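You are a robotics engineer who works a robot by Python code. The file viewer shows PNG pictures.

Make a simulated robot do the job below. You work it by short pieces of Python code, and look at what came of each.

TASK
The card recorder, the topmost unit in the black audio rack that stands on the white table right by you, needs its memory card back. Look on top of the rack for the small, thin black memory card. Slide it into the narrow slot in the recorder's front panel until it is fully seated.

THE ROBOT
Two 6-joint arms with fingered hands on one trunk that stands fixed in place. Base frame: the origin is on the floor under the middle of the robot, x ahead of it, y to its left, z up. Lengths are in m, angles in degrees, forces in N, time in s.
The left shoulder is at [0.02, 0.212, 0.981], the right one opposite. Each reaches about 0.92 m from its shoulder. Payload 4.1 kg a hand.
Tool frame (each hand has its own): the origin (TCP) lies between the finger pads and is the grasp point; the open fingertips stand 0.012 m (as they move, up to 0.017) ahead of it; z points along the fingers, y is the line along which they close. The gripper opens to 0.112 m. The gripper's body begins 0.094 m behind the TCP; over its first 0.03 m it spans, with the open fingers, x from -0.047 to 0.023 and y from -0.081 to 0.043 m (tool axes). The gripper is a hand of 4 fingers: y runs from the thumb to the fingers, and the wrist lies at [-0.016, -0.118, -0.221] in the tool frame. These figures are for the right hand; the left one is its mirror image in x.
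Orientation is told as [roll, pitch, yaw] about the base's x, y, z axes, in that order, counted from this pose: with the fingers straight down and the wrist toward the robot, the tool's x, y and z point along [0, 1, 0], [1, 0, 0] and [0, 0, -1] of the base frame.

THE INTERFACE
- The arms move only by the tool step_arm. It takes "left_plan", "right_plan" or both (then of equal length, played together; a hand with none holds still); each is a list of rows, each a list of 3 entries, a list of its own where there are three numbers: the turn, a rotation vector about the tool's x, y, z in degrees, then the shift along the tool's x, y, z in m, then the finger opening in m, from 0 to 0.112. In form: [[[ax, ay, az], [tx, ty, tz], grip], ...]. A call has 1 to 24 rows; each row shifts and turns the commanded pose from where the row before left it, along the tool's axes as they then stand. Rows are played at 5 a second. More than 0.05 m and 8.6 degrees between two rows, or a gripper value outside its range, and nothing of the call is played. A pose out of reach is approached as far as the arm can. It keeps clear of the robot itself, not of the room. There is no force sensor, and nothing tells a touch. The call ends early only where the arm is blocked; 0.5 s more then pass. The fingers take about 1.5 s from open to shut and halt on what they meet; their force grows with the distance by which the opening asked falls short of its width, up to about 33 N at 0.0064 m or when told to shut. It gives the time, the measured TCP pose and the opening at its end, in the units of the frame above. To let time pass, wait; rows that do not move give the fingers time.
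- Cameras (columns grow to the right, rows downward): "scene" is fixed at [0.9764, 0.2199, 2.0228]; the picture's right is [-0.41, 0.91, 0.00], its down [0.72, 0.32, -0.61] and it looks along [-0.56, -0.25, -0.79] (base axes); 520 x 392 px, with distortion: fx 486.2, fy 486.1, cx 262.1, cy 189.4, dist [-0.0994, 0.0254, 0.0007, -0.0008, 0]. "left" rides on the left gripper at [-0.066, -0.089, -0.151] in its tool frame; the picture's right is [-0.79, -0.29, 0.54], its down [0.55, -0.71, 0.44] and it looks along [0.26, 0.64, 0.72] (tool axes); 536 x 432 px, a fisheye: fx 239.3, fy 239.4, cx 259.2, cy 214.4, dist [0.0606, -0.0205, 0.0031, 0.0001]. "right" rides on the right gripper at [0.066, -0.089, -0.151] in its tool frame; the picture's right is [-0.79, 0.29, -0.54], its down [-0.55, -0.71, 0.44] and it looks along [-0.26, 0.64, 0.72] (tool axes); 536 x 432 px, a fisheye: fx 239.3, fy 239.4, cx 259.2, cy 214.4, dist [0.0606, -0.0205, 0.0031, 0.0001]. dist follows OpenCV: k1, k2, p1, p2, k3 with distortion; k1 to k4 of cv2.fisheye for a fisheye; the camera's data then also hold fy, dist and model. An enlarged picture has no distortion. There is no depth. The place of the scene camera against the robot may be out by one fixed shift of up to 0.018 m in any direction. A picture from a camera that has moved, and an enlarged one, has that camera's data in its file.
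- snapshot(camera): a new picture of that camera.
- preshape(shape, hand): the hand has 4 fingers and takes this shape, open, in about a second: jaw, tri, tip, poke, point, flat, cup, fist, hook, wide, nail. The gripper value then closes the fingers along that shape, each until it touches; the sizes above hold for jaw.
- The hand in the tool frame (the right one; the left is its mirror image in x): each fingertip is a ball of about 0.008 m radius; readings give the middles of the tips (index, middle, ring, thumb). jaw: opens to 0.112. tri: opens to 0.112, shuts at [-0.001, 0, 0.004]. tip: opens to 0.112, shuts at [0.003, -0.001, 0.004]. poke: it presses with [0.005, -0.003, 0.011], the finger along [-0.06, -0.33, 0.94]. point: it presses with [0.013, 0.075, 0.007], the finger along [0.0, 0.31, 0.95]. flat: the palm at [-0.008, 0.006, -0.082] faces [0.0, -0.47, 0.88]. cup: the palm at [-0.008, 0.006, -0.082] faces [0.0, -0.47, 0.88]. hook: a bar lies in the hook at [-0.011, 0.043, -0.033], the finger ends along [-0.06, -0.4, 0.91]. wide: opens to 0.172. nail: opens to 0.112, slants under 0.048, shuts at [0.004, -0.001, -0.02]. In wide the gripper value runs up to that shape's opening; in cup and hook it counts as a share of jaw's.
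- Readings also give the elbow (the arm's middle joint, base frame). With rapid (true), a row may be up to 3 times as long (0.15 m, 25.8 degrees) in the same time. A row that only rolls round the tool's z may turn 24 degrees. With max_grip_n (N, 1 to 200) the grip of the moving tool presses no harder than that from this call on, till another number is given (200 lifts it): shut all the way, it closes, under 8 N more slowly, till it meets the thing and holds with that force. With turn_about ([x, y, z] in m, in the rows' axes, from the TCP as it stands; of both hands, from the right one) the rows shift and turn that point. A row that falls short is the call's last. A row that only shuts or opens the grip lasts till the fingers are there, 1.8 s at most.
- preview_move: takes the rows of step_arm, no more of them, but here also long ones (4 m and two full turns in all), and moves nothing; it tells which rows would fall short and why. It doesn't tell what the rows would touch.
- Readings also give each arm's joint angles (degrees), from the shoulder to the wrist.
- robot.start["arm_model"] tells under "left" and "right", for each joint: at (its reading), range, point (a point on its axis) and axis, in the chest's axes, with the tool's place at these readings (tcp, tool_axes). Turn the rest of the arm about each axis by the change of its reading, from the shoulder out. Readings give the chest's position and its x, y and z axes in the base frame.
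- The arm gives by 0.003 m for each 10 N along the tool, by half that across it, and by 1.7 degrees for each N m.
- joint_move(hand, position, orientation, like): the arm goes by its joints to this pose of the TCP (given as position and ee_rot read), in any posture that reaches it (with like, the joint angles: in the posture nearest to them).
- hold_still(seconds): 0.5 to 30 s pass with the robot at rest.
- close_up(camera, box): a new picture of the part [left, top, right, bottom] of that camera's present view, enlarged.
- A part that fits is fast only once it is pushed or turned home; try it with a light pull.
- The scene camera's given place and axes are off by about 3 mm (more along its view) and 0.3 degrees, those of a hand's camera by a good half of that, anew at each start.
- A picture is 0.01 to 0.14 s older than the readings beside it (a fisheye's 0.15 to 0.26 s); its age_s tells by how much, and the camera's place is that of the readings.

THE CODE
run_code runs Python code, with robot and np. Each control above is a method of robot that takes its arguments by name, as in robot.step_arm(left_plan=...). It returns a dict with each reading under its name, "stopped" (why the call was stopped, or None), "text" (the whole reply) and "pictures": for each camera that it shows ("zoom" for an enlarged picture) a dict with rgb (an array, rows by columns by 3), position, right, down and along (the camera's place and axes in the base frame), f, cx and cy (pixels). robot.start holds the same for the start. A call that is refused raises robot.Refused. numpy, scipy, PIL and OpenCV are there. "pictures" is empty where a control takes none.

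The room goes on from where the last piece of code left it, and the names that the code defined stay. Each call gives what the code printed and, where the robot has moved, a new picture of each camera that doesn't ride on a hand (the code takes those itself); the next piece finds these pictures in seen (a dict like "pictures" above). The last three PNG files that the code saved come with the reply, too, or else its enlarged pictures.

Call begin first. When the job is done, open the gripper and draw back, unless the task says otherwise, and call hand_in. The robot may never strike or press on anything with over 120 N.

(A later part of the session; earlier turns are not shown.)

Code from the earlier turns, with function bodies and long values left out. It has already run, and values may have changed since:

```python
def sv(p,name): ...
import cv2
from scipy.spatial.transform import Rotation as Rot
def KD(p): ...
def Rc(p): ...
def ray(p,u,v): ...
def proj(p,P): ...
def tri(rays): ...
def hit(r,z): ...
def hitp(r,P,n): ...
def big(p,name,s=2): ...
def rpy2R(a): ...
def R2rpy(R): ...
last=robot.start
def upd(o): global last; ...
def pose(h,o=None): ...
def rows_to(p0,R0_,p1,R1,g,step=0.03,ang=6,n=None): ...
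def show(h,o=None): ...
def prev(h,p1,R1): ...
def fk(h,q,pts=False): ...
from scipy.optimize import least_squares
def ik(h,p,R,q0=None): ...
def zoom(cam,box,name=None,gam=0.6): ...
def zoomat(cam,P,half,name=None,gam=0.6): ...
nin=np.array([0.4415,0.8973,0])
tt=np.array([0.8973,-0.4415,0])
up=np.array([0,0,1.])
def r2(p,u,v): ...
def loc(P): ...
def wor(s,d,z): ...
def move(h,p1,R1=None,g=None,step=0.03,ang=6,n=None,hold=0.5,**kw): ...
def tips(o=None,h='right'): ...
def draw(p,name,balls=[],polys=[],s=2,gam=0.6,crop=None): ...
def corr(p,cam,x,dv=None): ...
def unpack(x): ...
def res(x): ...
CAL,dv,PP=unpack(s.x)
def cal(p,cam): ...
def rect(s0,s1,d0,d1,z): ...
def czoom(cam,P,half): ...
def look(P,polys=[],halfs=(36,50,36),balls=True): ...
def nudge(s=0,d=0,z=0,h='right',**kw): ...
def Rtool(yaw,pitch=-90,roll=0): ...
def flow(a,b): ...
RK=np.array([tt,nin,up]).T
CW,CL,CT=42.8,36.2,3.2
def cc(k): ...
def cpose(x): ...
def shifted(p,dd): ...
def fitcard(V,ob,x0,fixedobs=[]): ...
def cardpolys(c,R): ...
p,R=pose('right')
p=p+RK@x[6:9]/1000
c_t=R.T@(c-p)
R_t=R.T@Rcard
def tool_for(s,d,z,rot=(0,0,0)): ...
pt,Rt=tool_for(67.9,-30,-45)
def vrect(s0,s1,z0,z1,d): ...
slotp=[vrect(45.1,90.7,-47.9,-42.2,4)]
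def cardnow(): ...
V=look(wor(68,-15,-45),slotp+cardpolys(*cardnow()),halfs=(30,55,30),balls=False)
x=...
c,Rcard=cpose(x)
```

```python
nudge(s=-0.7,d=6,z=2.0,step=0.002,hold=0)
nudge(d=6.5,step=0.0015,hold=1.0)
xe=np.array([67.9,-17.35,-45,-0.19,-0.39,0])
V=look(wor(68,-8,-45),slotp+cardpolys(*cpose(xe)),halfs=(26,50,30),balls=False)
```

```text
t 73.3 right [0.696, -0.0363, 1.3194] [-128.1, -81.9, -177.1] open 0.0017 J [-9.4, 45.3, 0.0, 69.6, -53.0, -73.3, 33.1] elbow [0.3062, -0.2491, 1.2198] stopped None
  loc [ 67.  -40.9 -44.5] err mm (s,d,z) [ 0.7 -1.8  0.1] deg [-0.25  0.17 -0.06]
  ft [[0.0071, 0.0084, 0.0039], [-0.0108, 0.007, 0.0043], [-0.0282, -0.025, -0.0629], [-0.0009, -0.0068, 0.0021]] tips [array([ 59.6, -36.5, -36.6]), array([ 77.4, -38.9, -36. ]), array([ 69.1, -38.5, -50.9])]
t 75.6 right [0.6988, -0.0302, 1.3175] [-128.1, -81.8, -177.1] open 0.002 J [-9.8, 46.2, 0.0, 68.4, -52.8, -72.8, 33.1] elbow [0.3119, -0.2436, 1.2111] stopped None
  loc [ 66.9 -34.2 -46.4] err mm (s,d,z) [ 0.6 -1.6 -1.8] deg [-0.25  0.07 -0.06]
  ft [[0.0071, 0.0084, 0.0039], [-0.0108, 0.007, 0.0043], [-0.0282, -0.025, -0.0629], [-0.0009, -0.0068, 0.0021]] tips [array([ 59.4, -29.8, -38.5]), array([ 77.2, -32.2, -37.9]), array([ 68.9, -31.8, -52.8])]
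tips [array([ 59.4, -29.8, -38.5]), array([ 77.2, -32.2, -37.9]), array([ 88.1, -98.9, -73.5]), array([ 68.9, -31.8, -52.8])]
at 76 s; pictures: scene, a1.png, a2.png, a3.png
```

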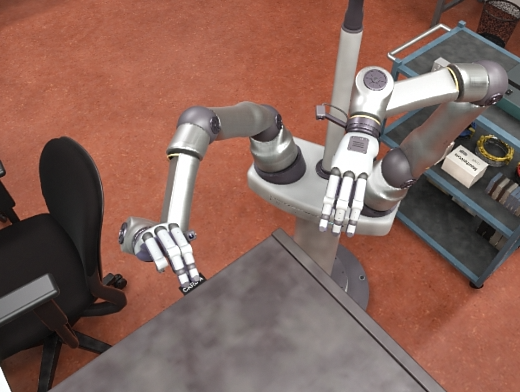

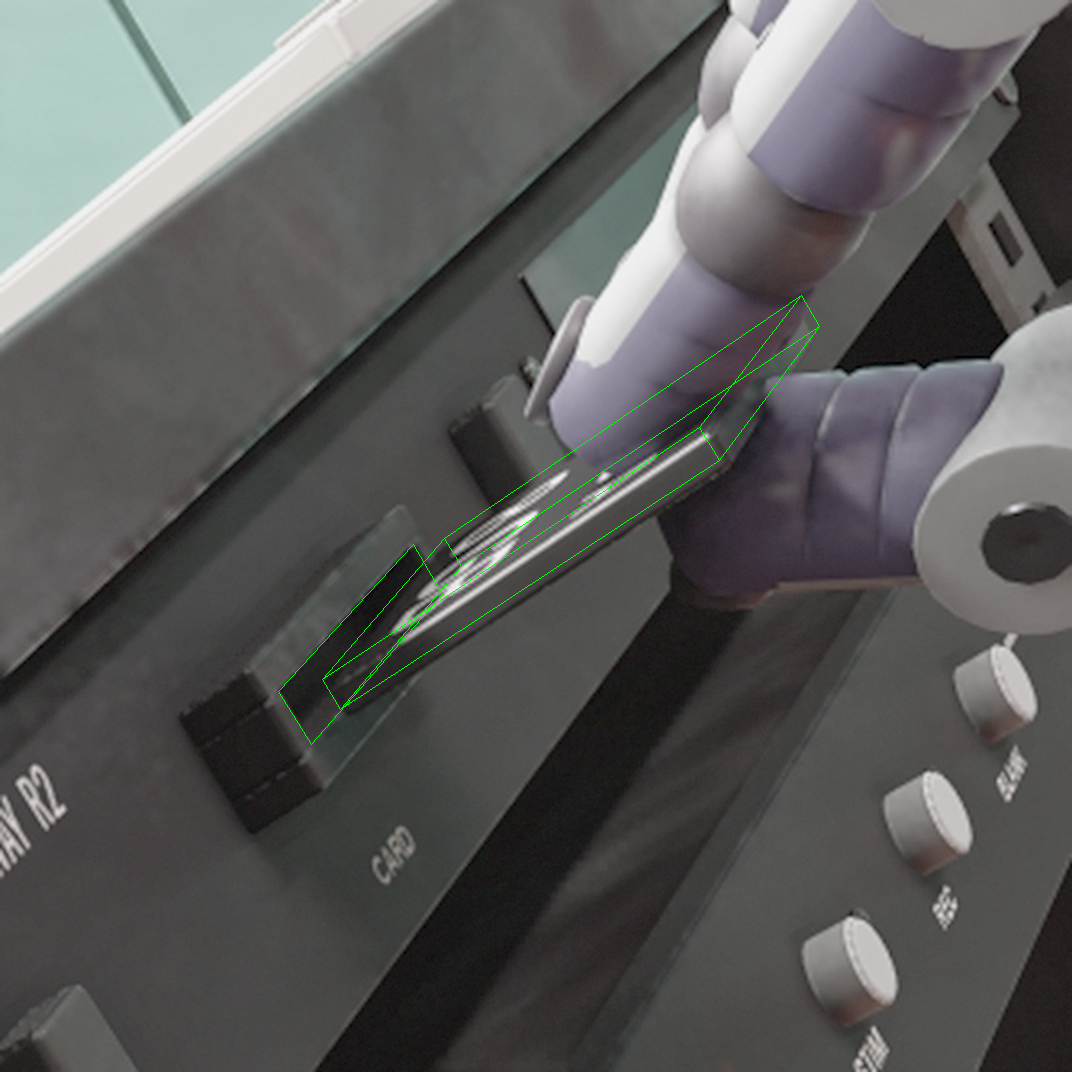

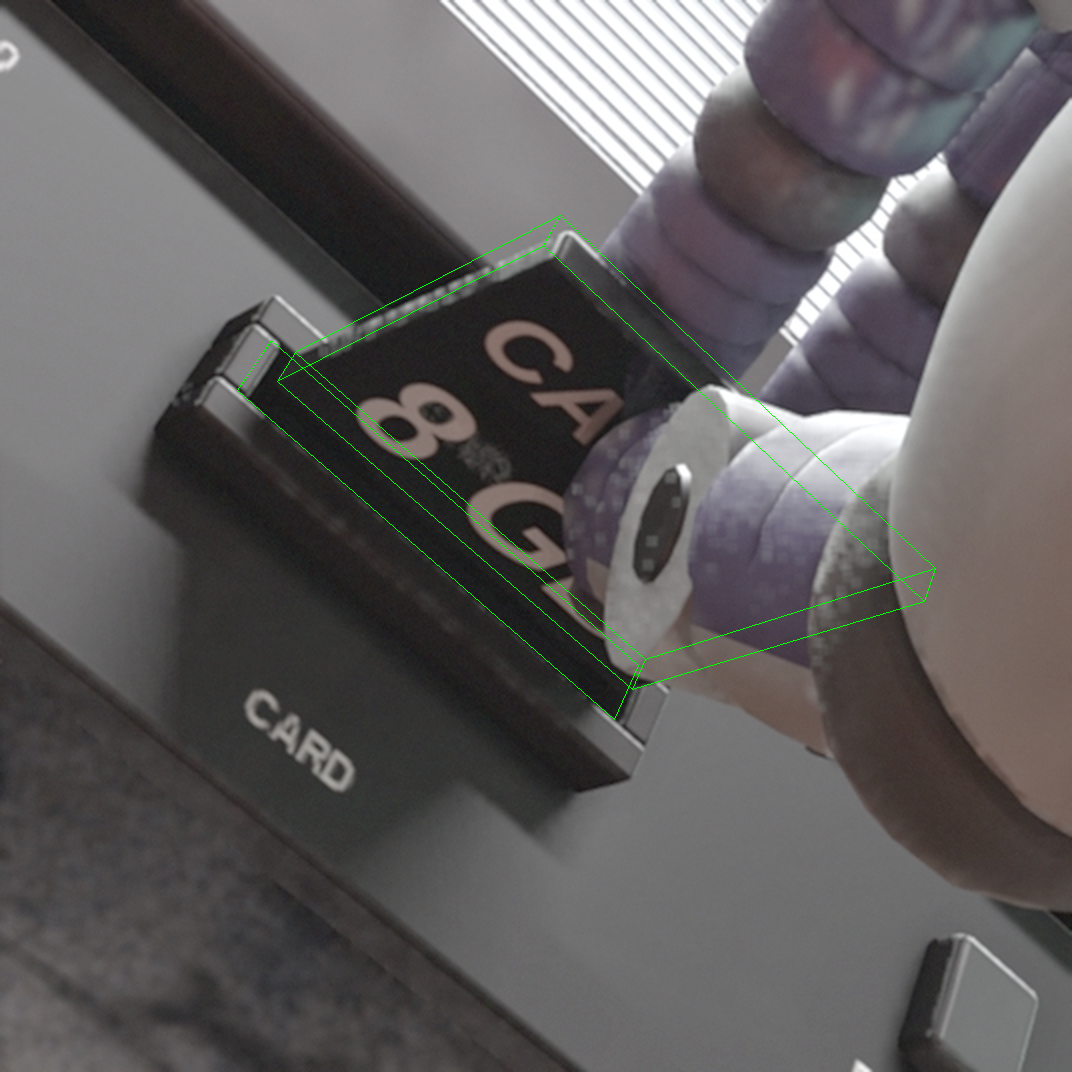

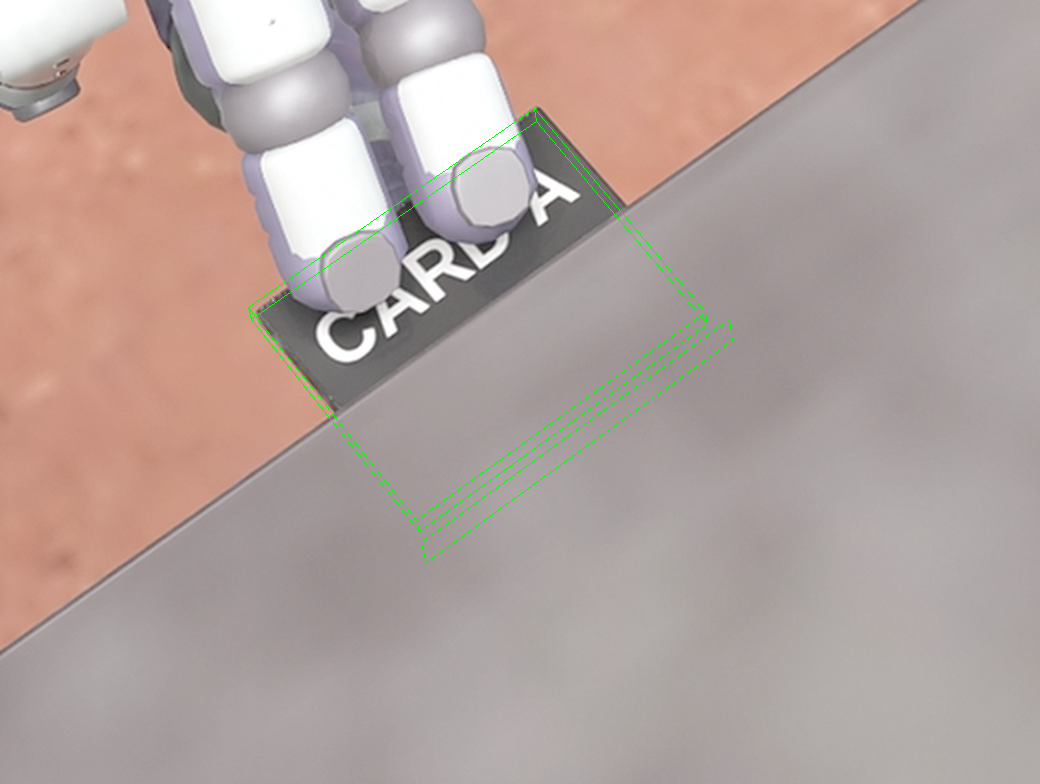

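```python
x=fitcard(V,[(2,'LNT',540,106),(2,'RNT',253,312),(0,'LNT',708,433),(0,'LNB',727,467),(0,'LFB',348,714),(1,'LNT',570,230),(1,'LNB',556,258)],[68,-17,-45,0,0,0],
 [(PP['bTL'],274,295),(PP['bBR'],630,778),(PP['bBL'],200,404)])
c,Rcard=cpose(x)
for k in ['LFT','LFB','RFT','RFB']: print(k,loc(c+Rcard@cc(k)).round(1))
draw(V[0],'a1.png',[],[],gam=0.45,s=3,crop=(200,400,1400,1400)); draw(shifted(V[1],x[6:9]),'a2.png',[],[],gam=0.4,s=3,crop=(150,300,1250,1300))
```

```text
card [ 67.41 -17.58 -46.12  -0.07   0.72   0.54  -1.27  -0.    -0.14] rms 0.86 max 2.47
LFT [ 45.9   0.3 -44.3]
LFB [ 45.8   0.3 -47.5]
RFT [ 88.7   0.7 -44.8]
RFB [ 88.6   0.7 -48. ]
at 76 s; pictures: a1.png, a2.png
```

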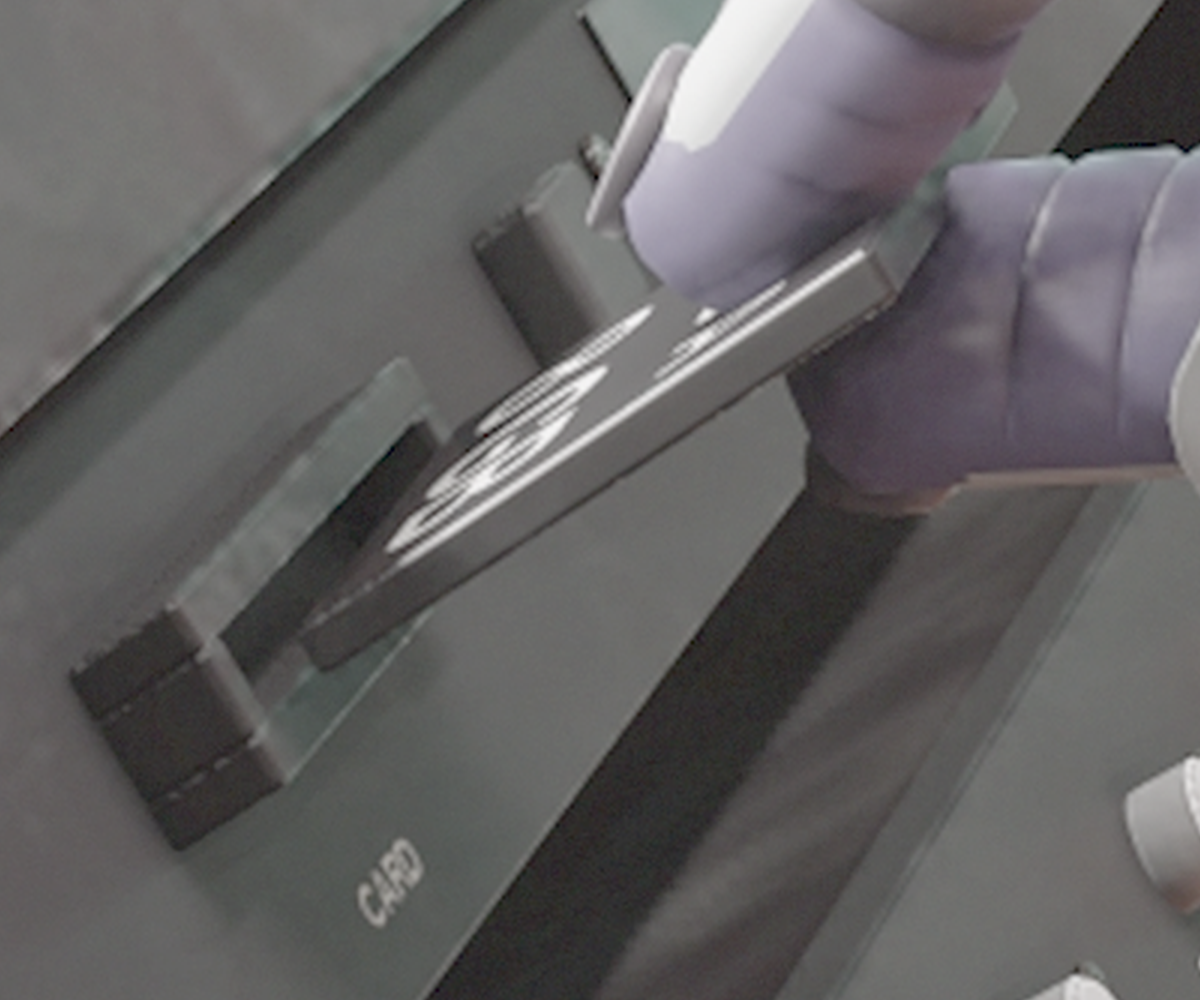

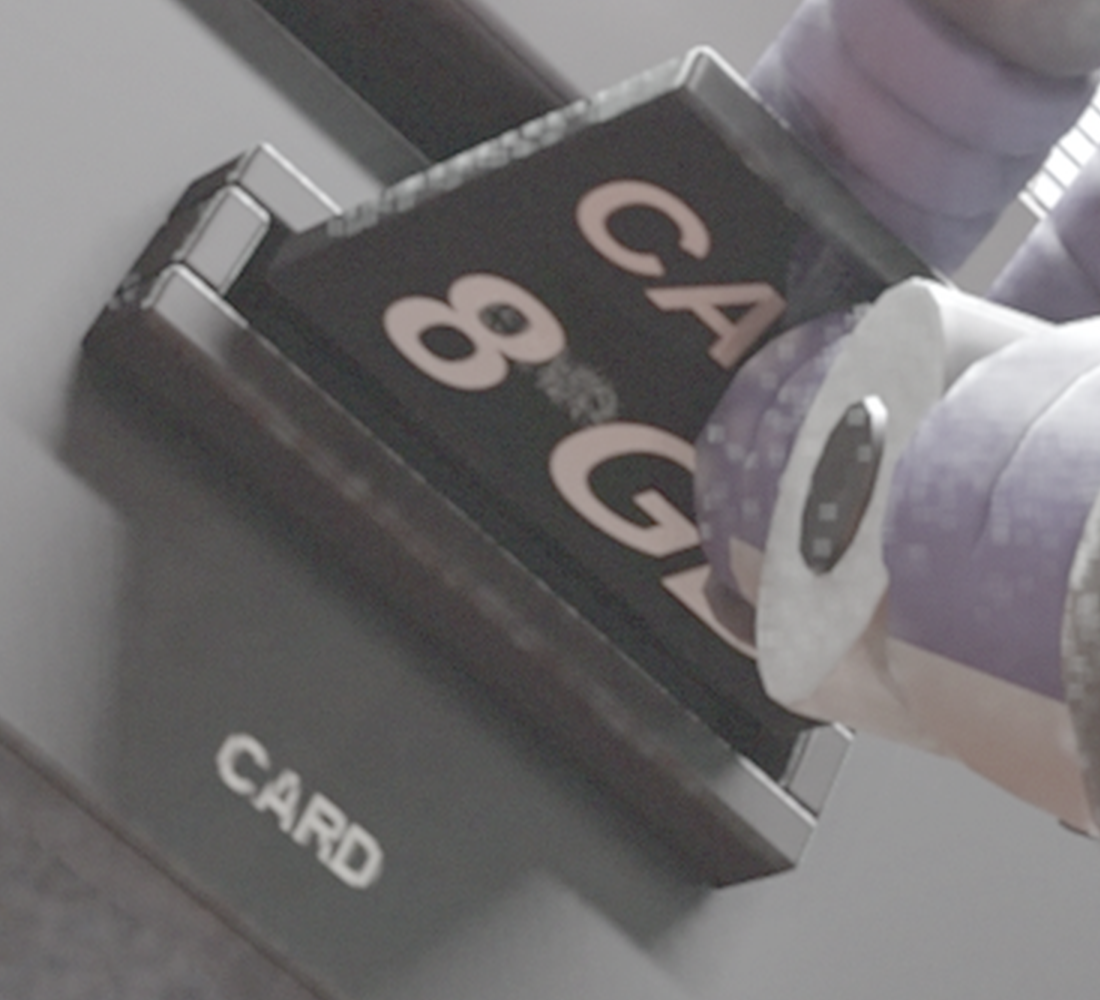

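```python
nudge(s=0.4,d=2.2,z=1.3,step=0.001,hold=0.8)
xe=np.array([67.9,-15.4,-45,0,0,0])
V=look(wor(68,-8,-45),slotp+cardpolys(*cpose(xe)),halfs=(26,50,30),balls=False)
```

```text
t 77.1 right [0.6998, -0.0284, 1.3181] [-128.1, -81.8, -177.1] open 0.002 J [-10.0, 46.4, 0.0, 67.7, -52.8, -72.5, 33.3] elbow [0.3104, -0.2436, 1.2114] stopped None
  loc [ 67.  -32.1 -45.8] err mm (s,d,z) [ 0.3 -1.8 -2.5] deg [-0.25  0.07 -0.06]
  ft [[0.0071, 0.0084, 0.0039], [-0.0108, 0.007, 0.0043], [-0.0282, -0.025, -0.0629], [-0.0009, -0.0068, 0.0021]] tips [array([ 59.5, -27.7, -37.9]), array([ 77.3, -30.1, -37.3]), array([ 69. , -29.7, -52.2])]
tips [array([ 59.5, -27.7, -37.9]), array([ 77.3, -30.1, -37.3]), array([ 88.2, -96.9, -72.9]), array([ 69. , -29.7, -52.2])]
at 77 s; pictures: scene, a1.png, a2.png, a3.png
```

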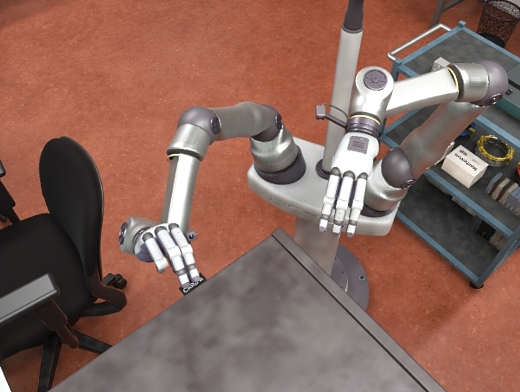

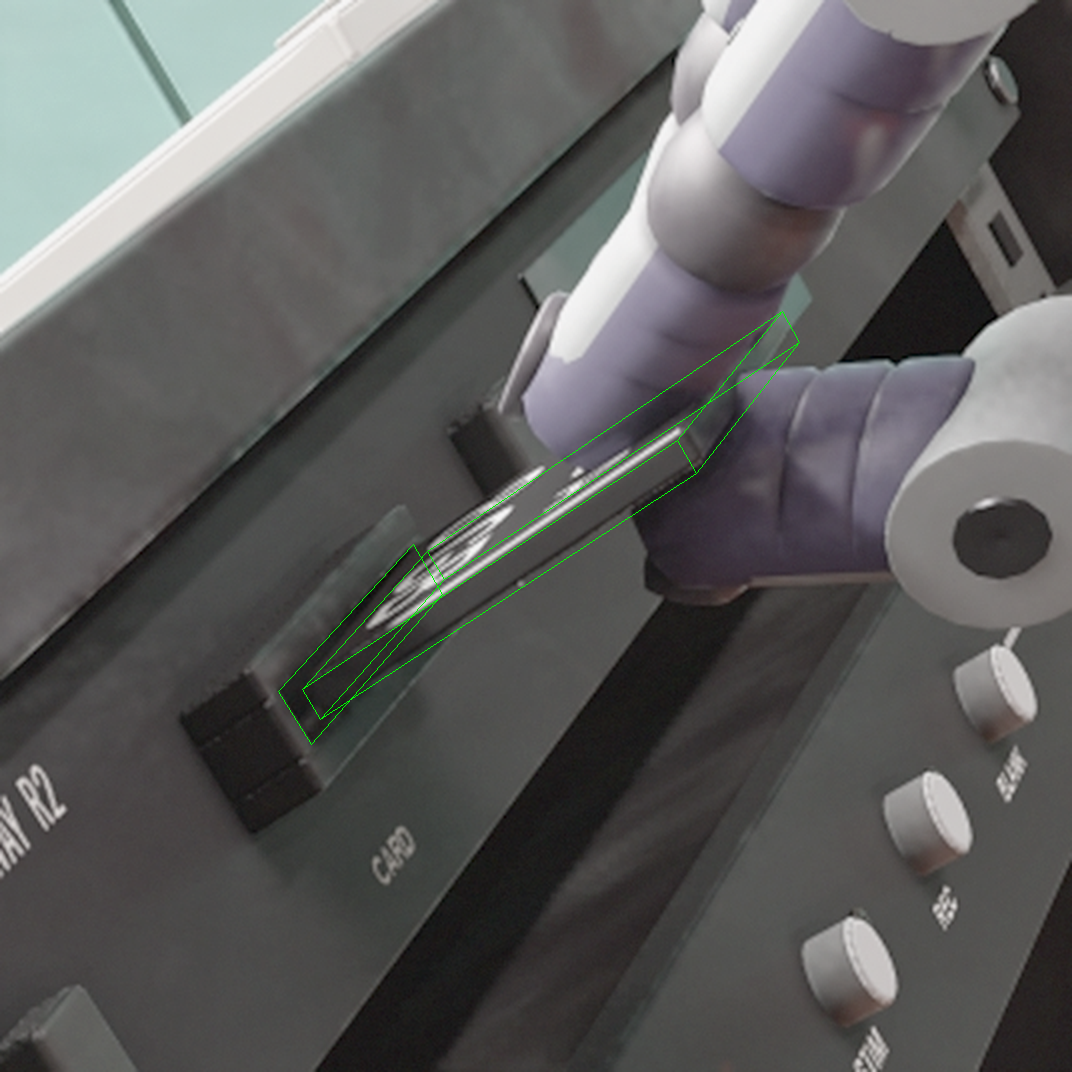

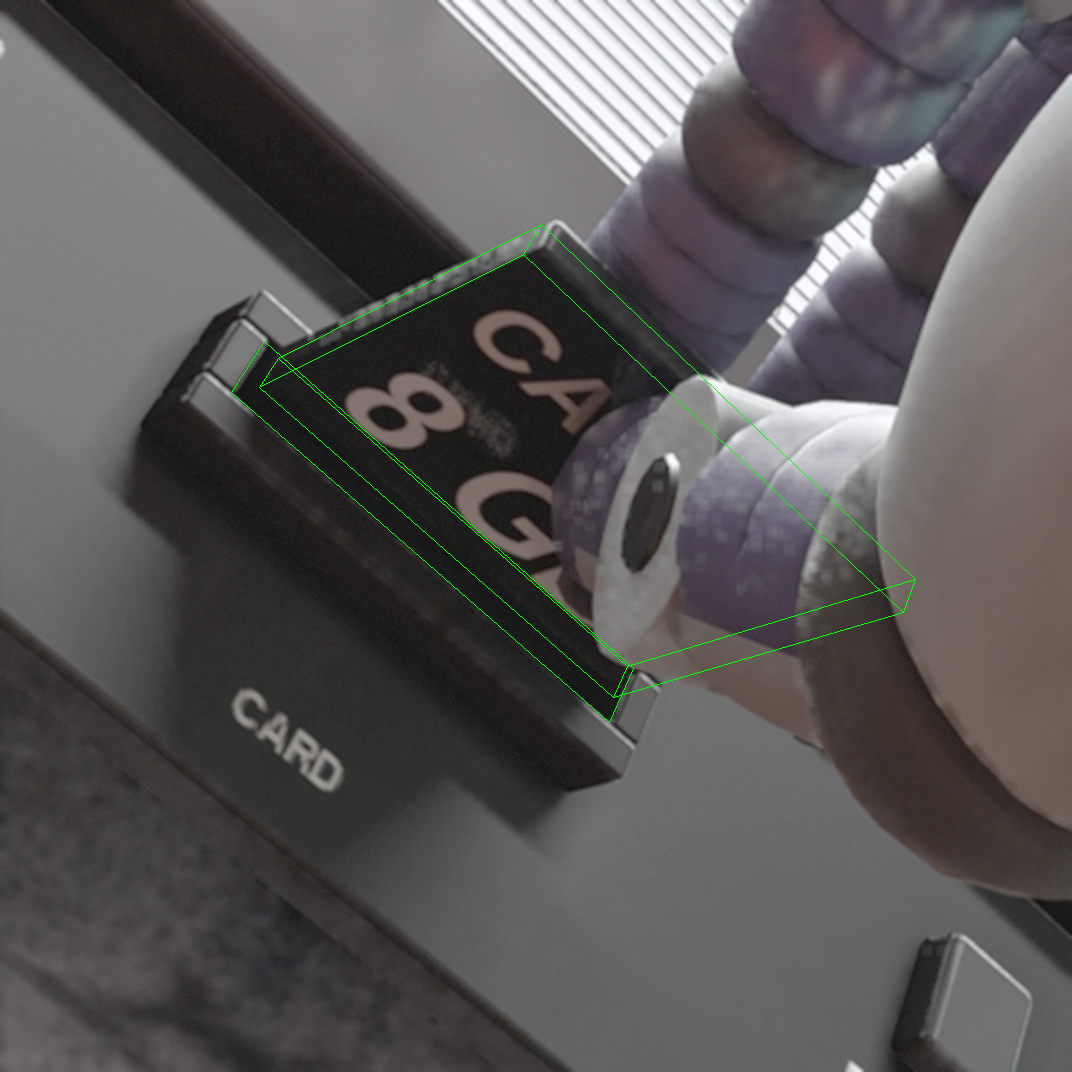

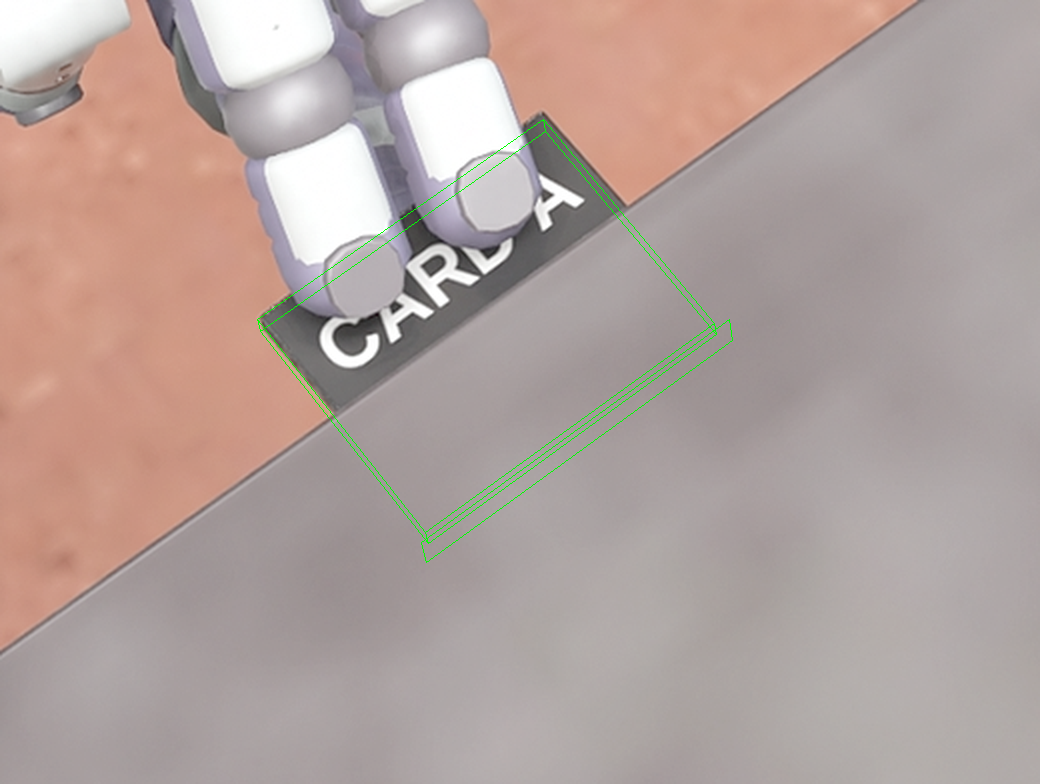

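```python
pr=robot.snapshot(camera='right')['pictures']['right']; u,v=proj(cal(pr,'right'),wor(62,-22,-45)); BOX=[int(u-45),int(v-45),int(u+45),int(v+45)]
H0=zoom('right',BOX)
def slip():
    H=zoom('right',BOX)
    ga=cv2.cvtColor(H0['rgb'],cv2.COLOR_RGB2GRAY);gb=cv2.cvtColor(H['rgb'],cv2.COLOR_RGB2GRAY)
    n,st,_=cv2.calcOpticalFlowPyrLK(ga,gb,SP,None,winSize=(31,31)); print('slip px',(n-SP)[:,0].round(1).tolist())
SP=np.array([[proj(H0,r2(V[1],*a)[0]-V[1]['position']+H0['position']+0.18*(Rc(H0)@Rc(V[1]).T@r2(V[1],*a)[1]))] for a in [(515,345),(560,405),(400,410)]],np.float32)
nudge(d=5,z=-0.3,step=0.001,hold=0.8); slip()
xe=np.array([67.9,-10.6,-45,0,0,0])
V=look(wor(68,-8,-45),slotp+cardpolys(*cpose(xe)),halfs=(26,50,30),balls=False)
```

```text
t 79.4 right [0.7024, -0.0246, 1.3196] [-128.4, -81.9, -176.8] open 0.002 J [-10.3, 47.1, 0.0, 66.7, -52.6, -72.0, 33.3] elbow [0.3126, -0.2393, 1.2119] stopped None
  loc [ 67.6 -27.6 -44.3] err mm (s,d,z) [ 0.9 -2.2 -0.7] deg [-0.21  0.17 -0.06]
  ft [[0.0071, 0.0084, 0.0039], [-0.0108, 0.007, 0.0043], [-0.0282, -0.025, -0.0629], [-0.0009, -0.0068, 0.0021]] tips [array([ 60.2, -23.2, -36.4]), array([ 78. , -25.6, -35.8]), array([ 69.7, -25.2, -50.7])]
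slip px [[1.399999976158142, 1.0], [1.7000000476837158, 1.100000023841858], [1.0, 3.700000047683716]]
tips [array([ 60.2, -23.2, -36.4]), array([ 78. , -25.6, -35.8]), array([ 88.9, -92.3, -71.4]), array([ 69.7, -25.2, -50.7])]
at 79 s; pictures: scene, a1.png, a2.png, a3.png
```

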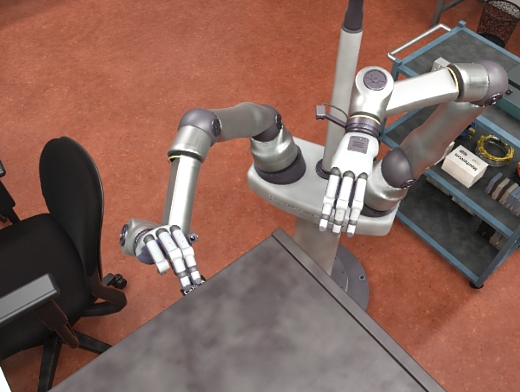

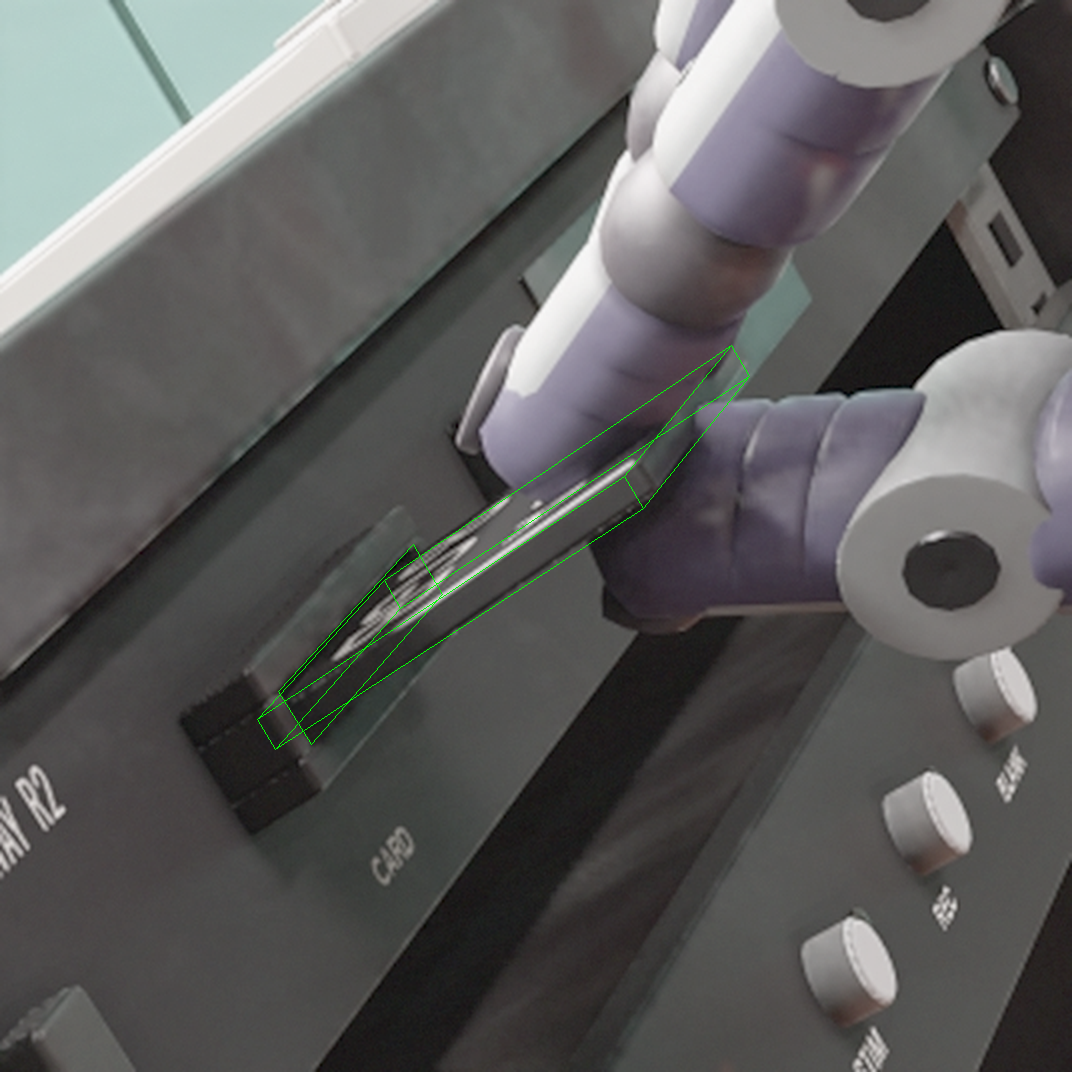

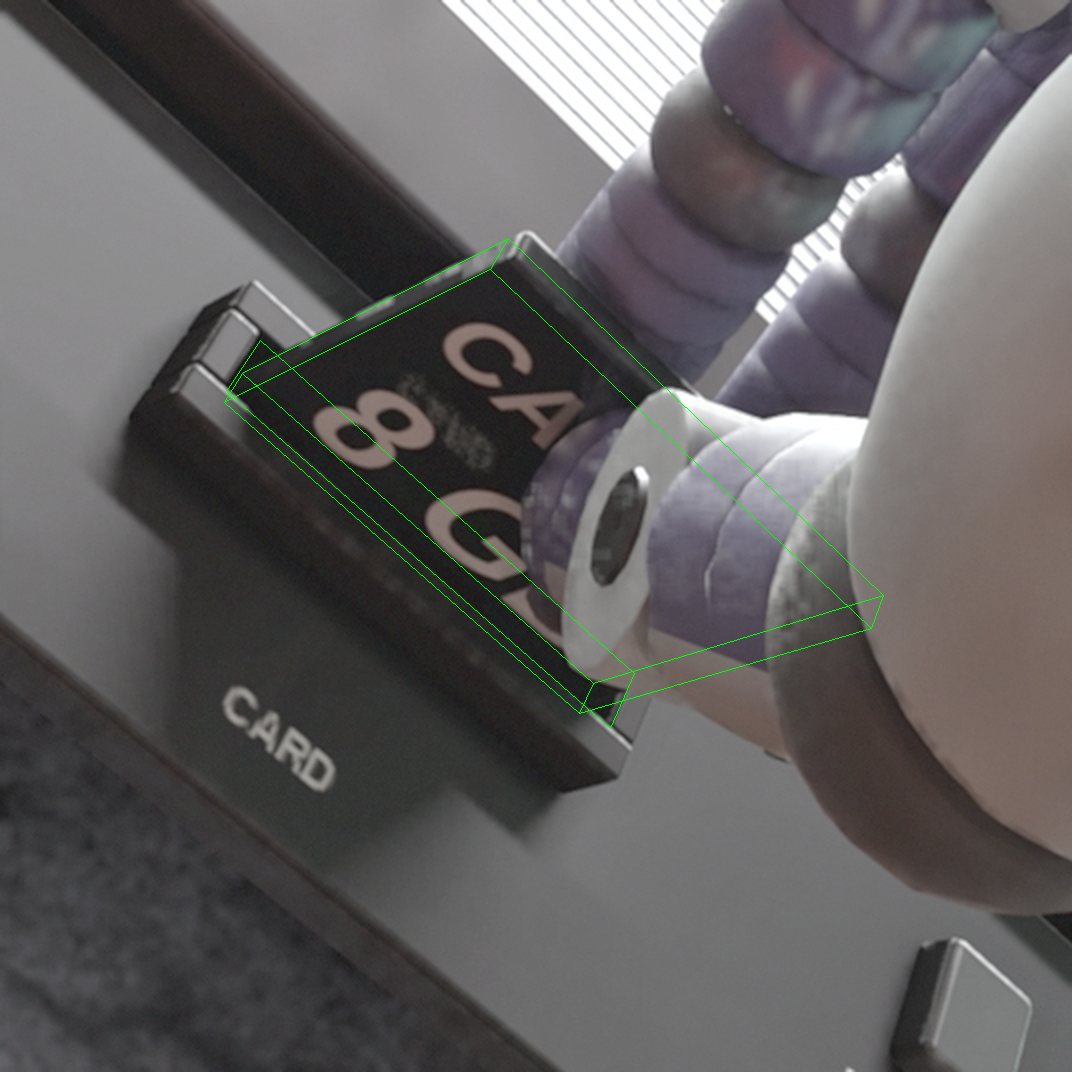

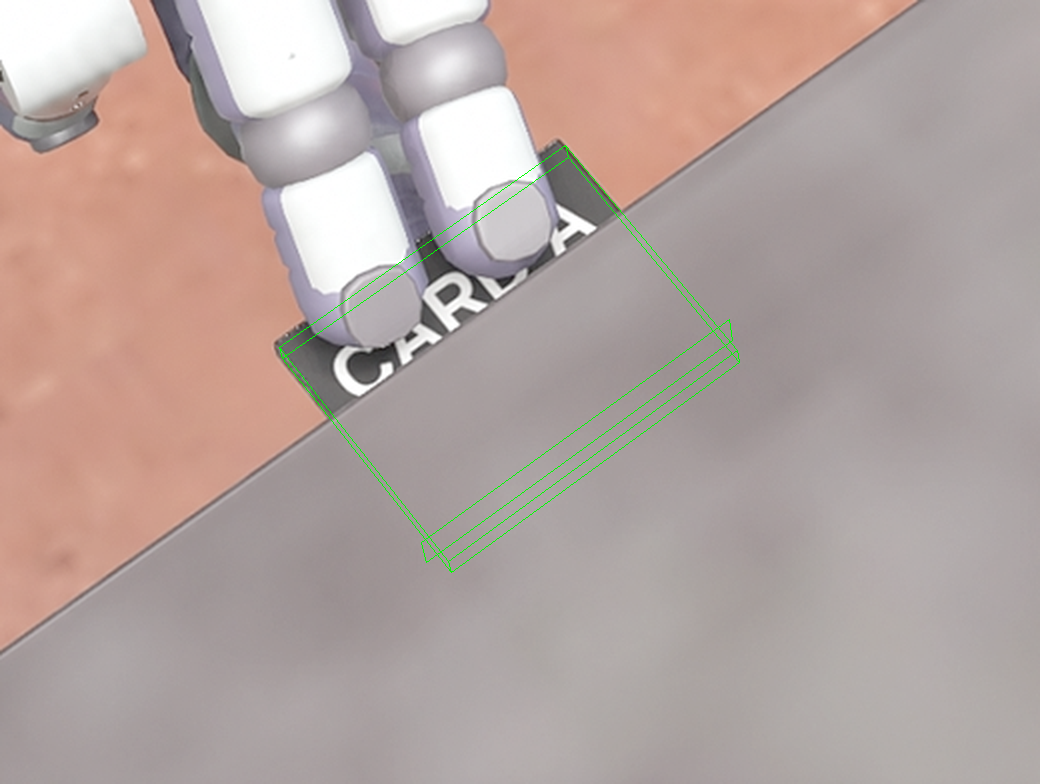

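```python
nudge(d=5,z=-0.6,step=0.001,hold=0.8); slip()
xe=np.array([67.9,-6.2,-45,0,0,0])
V=look(wor(68,-8,-45),slotp+cardpolys(*cpose(xe)),halfs=(26,50,30),balls=False)
```

```text
t 81.7 right [0.7048, -0.0205, 1.3207] [-128.1, -81.9, -177.3] open 0.002 J [-10.6, 47.7, 0.0, 65.6, -52.7, -71.4, 33.6] elbow [0.3144, -0.2344, 1.2099] stopped None
  loc [ 68.  -22.8 -43.2] err mm (s,d,z) [ 1.3 -2.5  1. ] deg [-0.25  0.17 -0.26]
  ft [[0.0071, 0.0084, 0.0039], [-0.0108, 0.0059, 0.0039], [-0.0282, -0.025, -0.0629], [-0.0009, -0.0068, 0.0021]] tips [array([ 60.6, -18.4, -35.3]), array([ 78.4, -21.2, -35.8]), array([ 70. , -20.5, -49.6])]
slip px [[1.399999976158142, -29.799999237060547], [0.699999988079071, -0.4000000059604645], [20.299999237060547, -7.5]]
tips [array([ 60.6, -18.4, -35.3]), array([ 78.4, -21.2, -35.8]), array([ 89. , -87.7, -70.3]), array([ 70. , -20.5, -49.6])]
at 82 s; pictures: scene, a1.png, a2.png, a3.png
```

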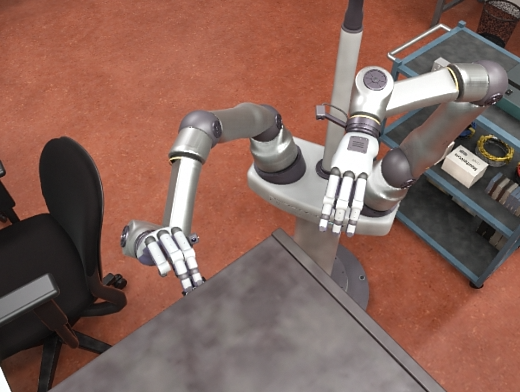

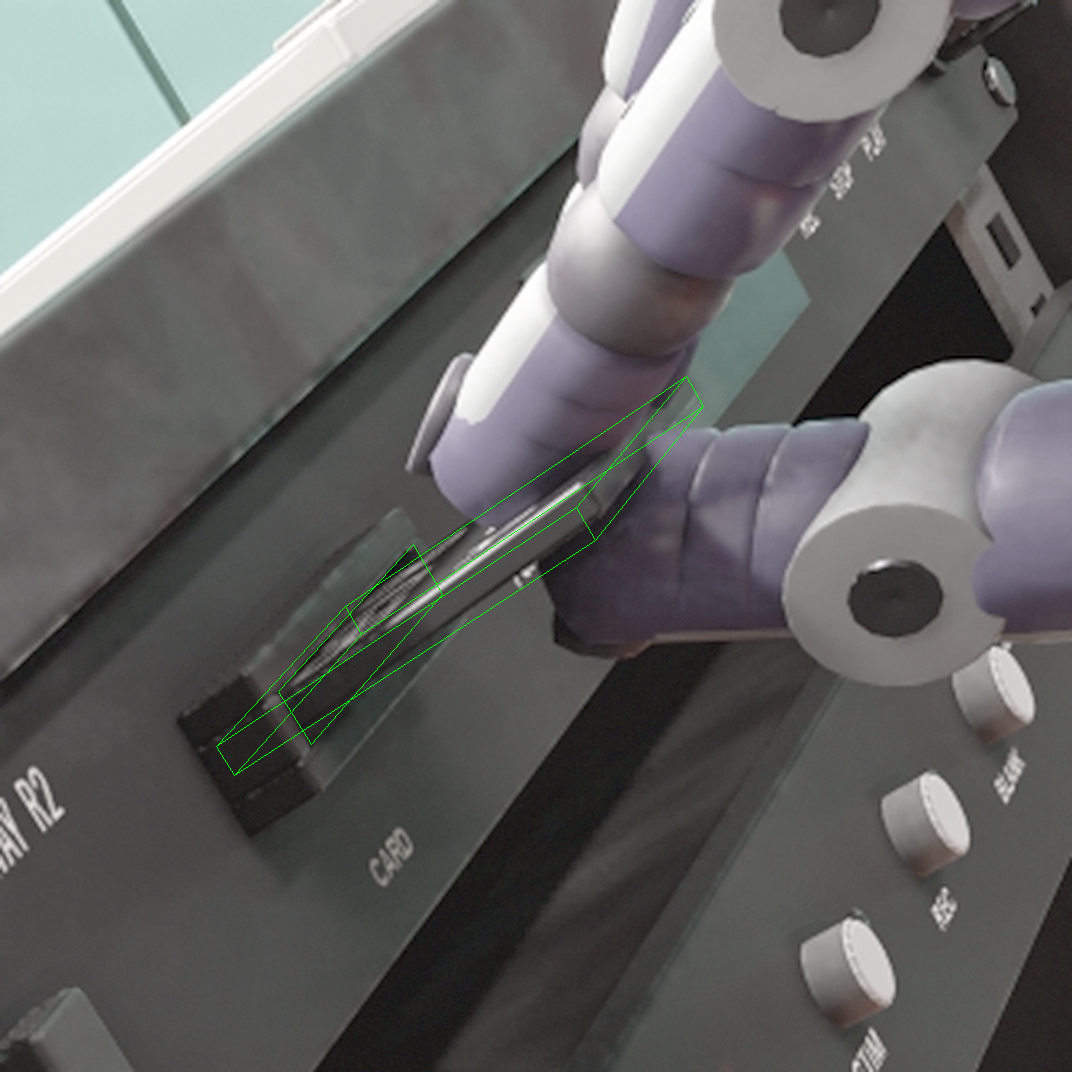

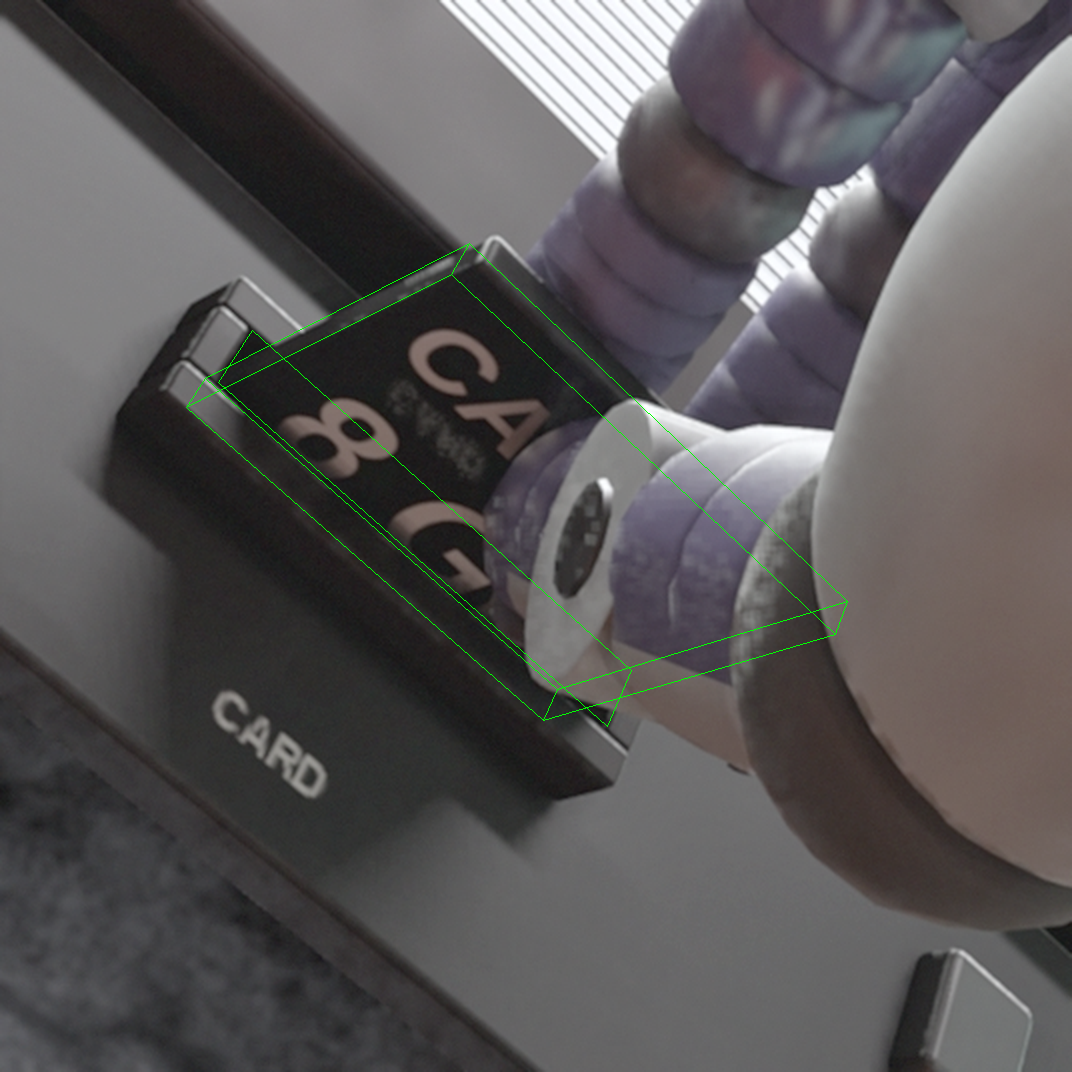

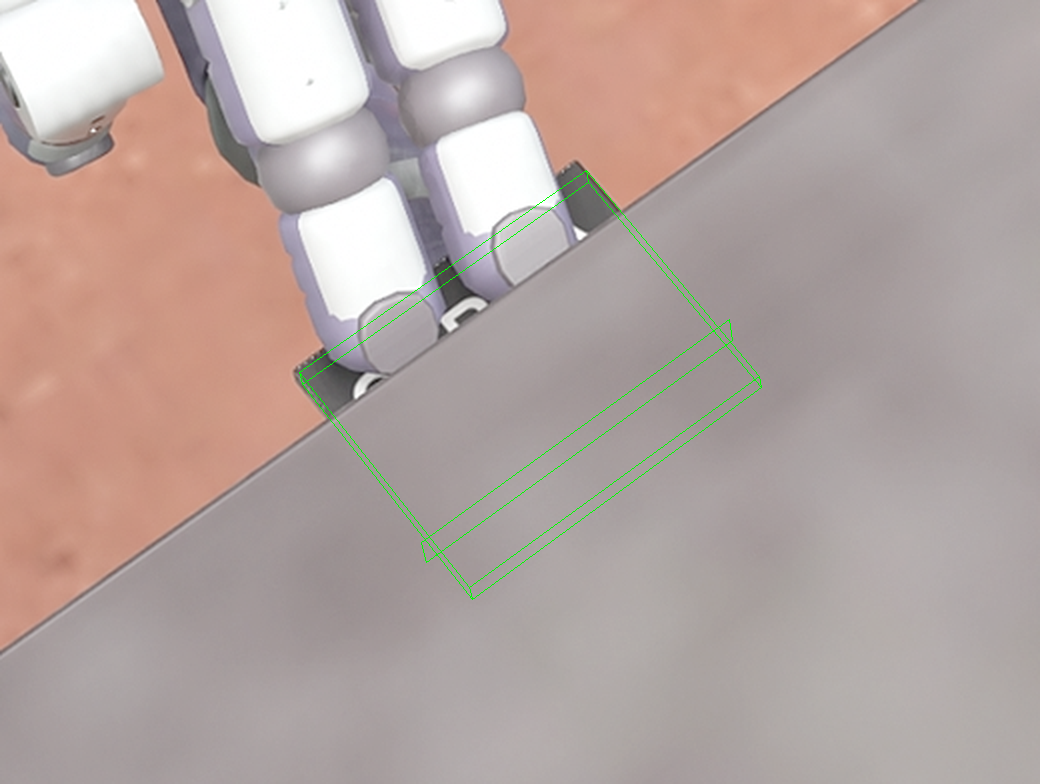

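```python
x=fitcard(V,[(2,'LNT',576,160),(2,'RNT',294,372),(0,'LNT',584,483),(0,'LNB',602,515),(1,'LNT',496,236),(1,'LNB',484,263)],[68,-7,-45,0,0,0],
 [(PP['bTL'],245,276),(PP['bBR'],614,785),(PP['bBL'],166,385)])
c,Rcard=cpose(x)
for k in ['LNT','RNT']: print(k,loc(c+Rcard@cc(k)).round(1))
print(loc(hitp(r2(V[0],440,585),wor(46.8,0,0),tt)),loc(hitp(r2(V[0],584,483),wor(46.8,0,0),tt)))
draw(V[0],'a1.png',[],[],gam=0.45,s=3,crop=(200,400,1400,1400)); draw(shifted(V[1],x[6:9]),'a2.png',[],[],gam=0.4,s=3,crop=(100,300,1250,1300))
print(last['chest position'],last['chest axes'])
```

```text
card [ 68.05  -6.61 -44.19  -3.3   -1.27   2.38   0.08   0.4    0.37] rms 0.8 max 1.59
LNT [ 47.4 -25.5 -42. ]
RNT [ 90.1 -23.7 -41.1]
[ 46.8033 -11.7226 -42.4592] [ 46.8033 -25.6954 -42.0311]
[-0.0, 0.0005, 0.9812] [[1.0, 0.0, 0.0001], [0.0, 1.0, 0.0001], [-0.0001, -0.0001, 1.0]]
at 82 s; pictures: a1.png, a2.png
```

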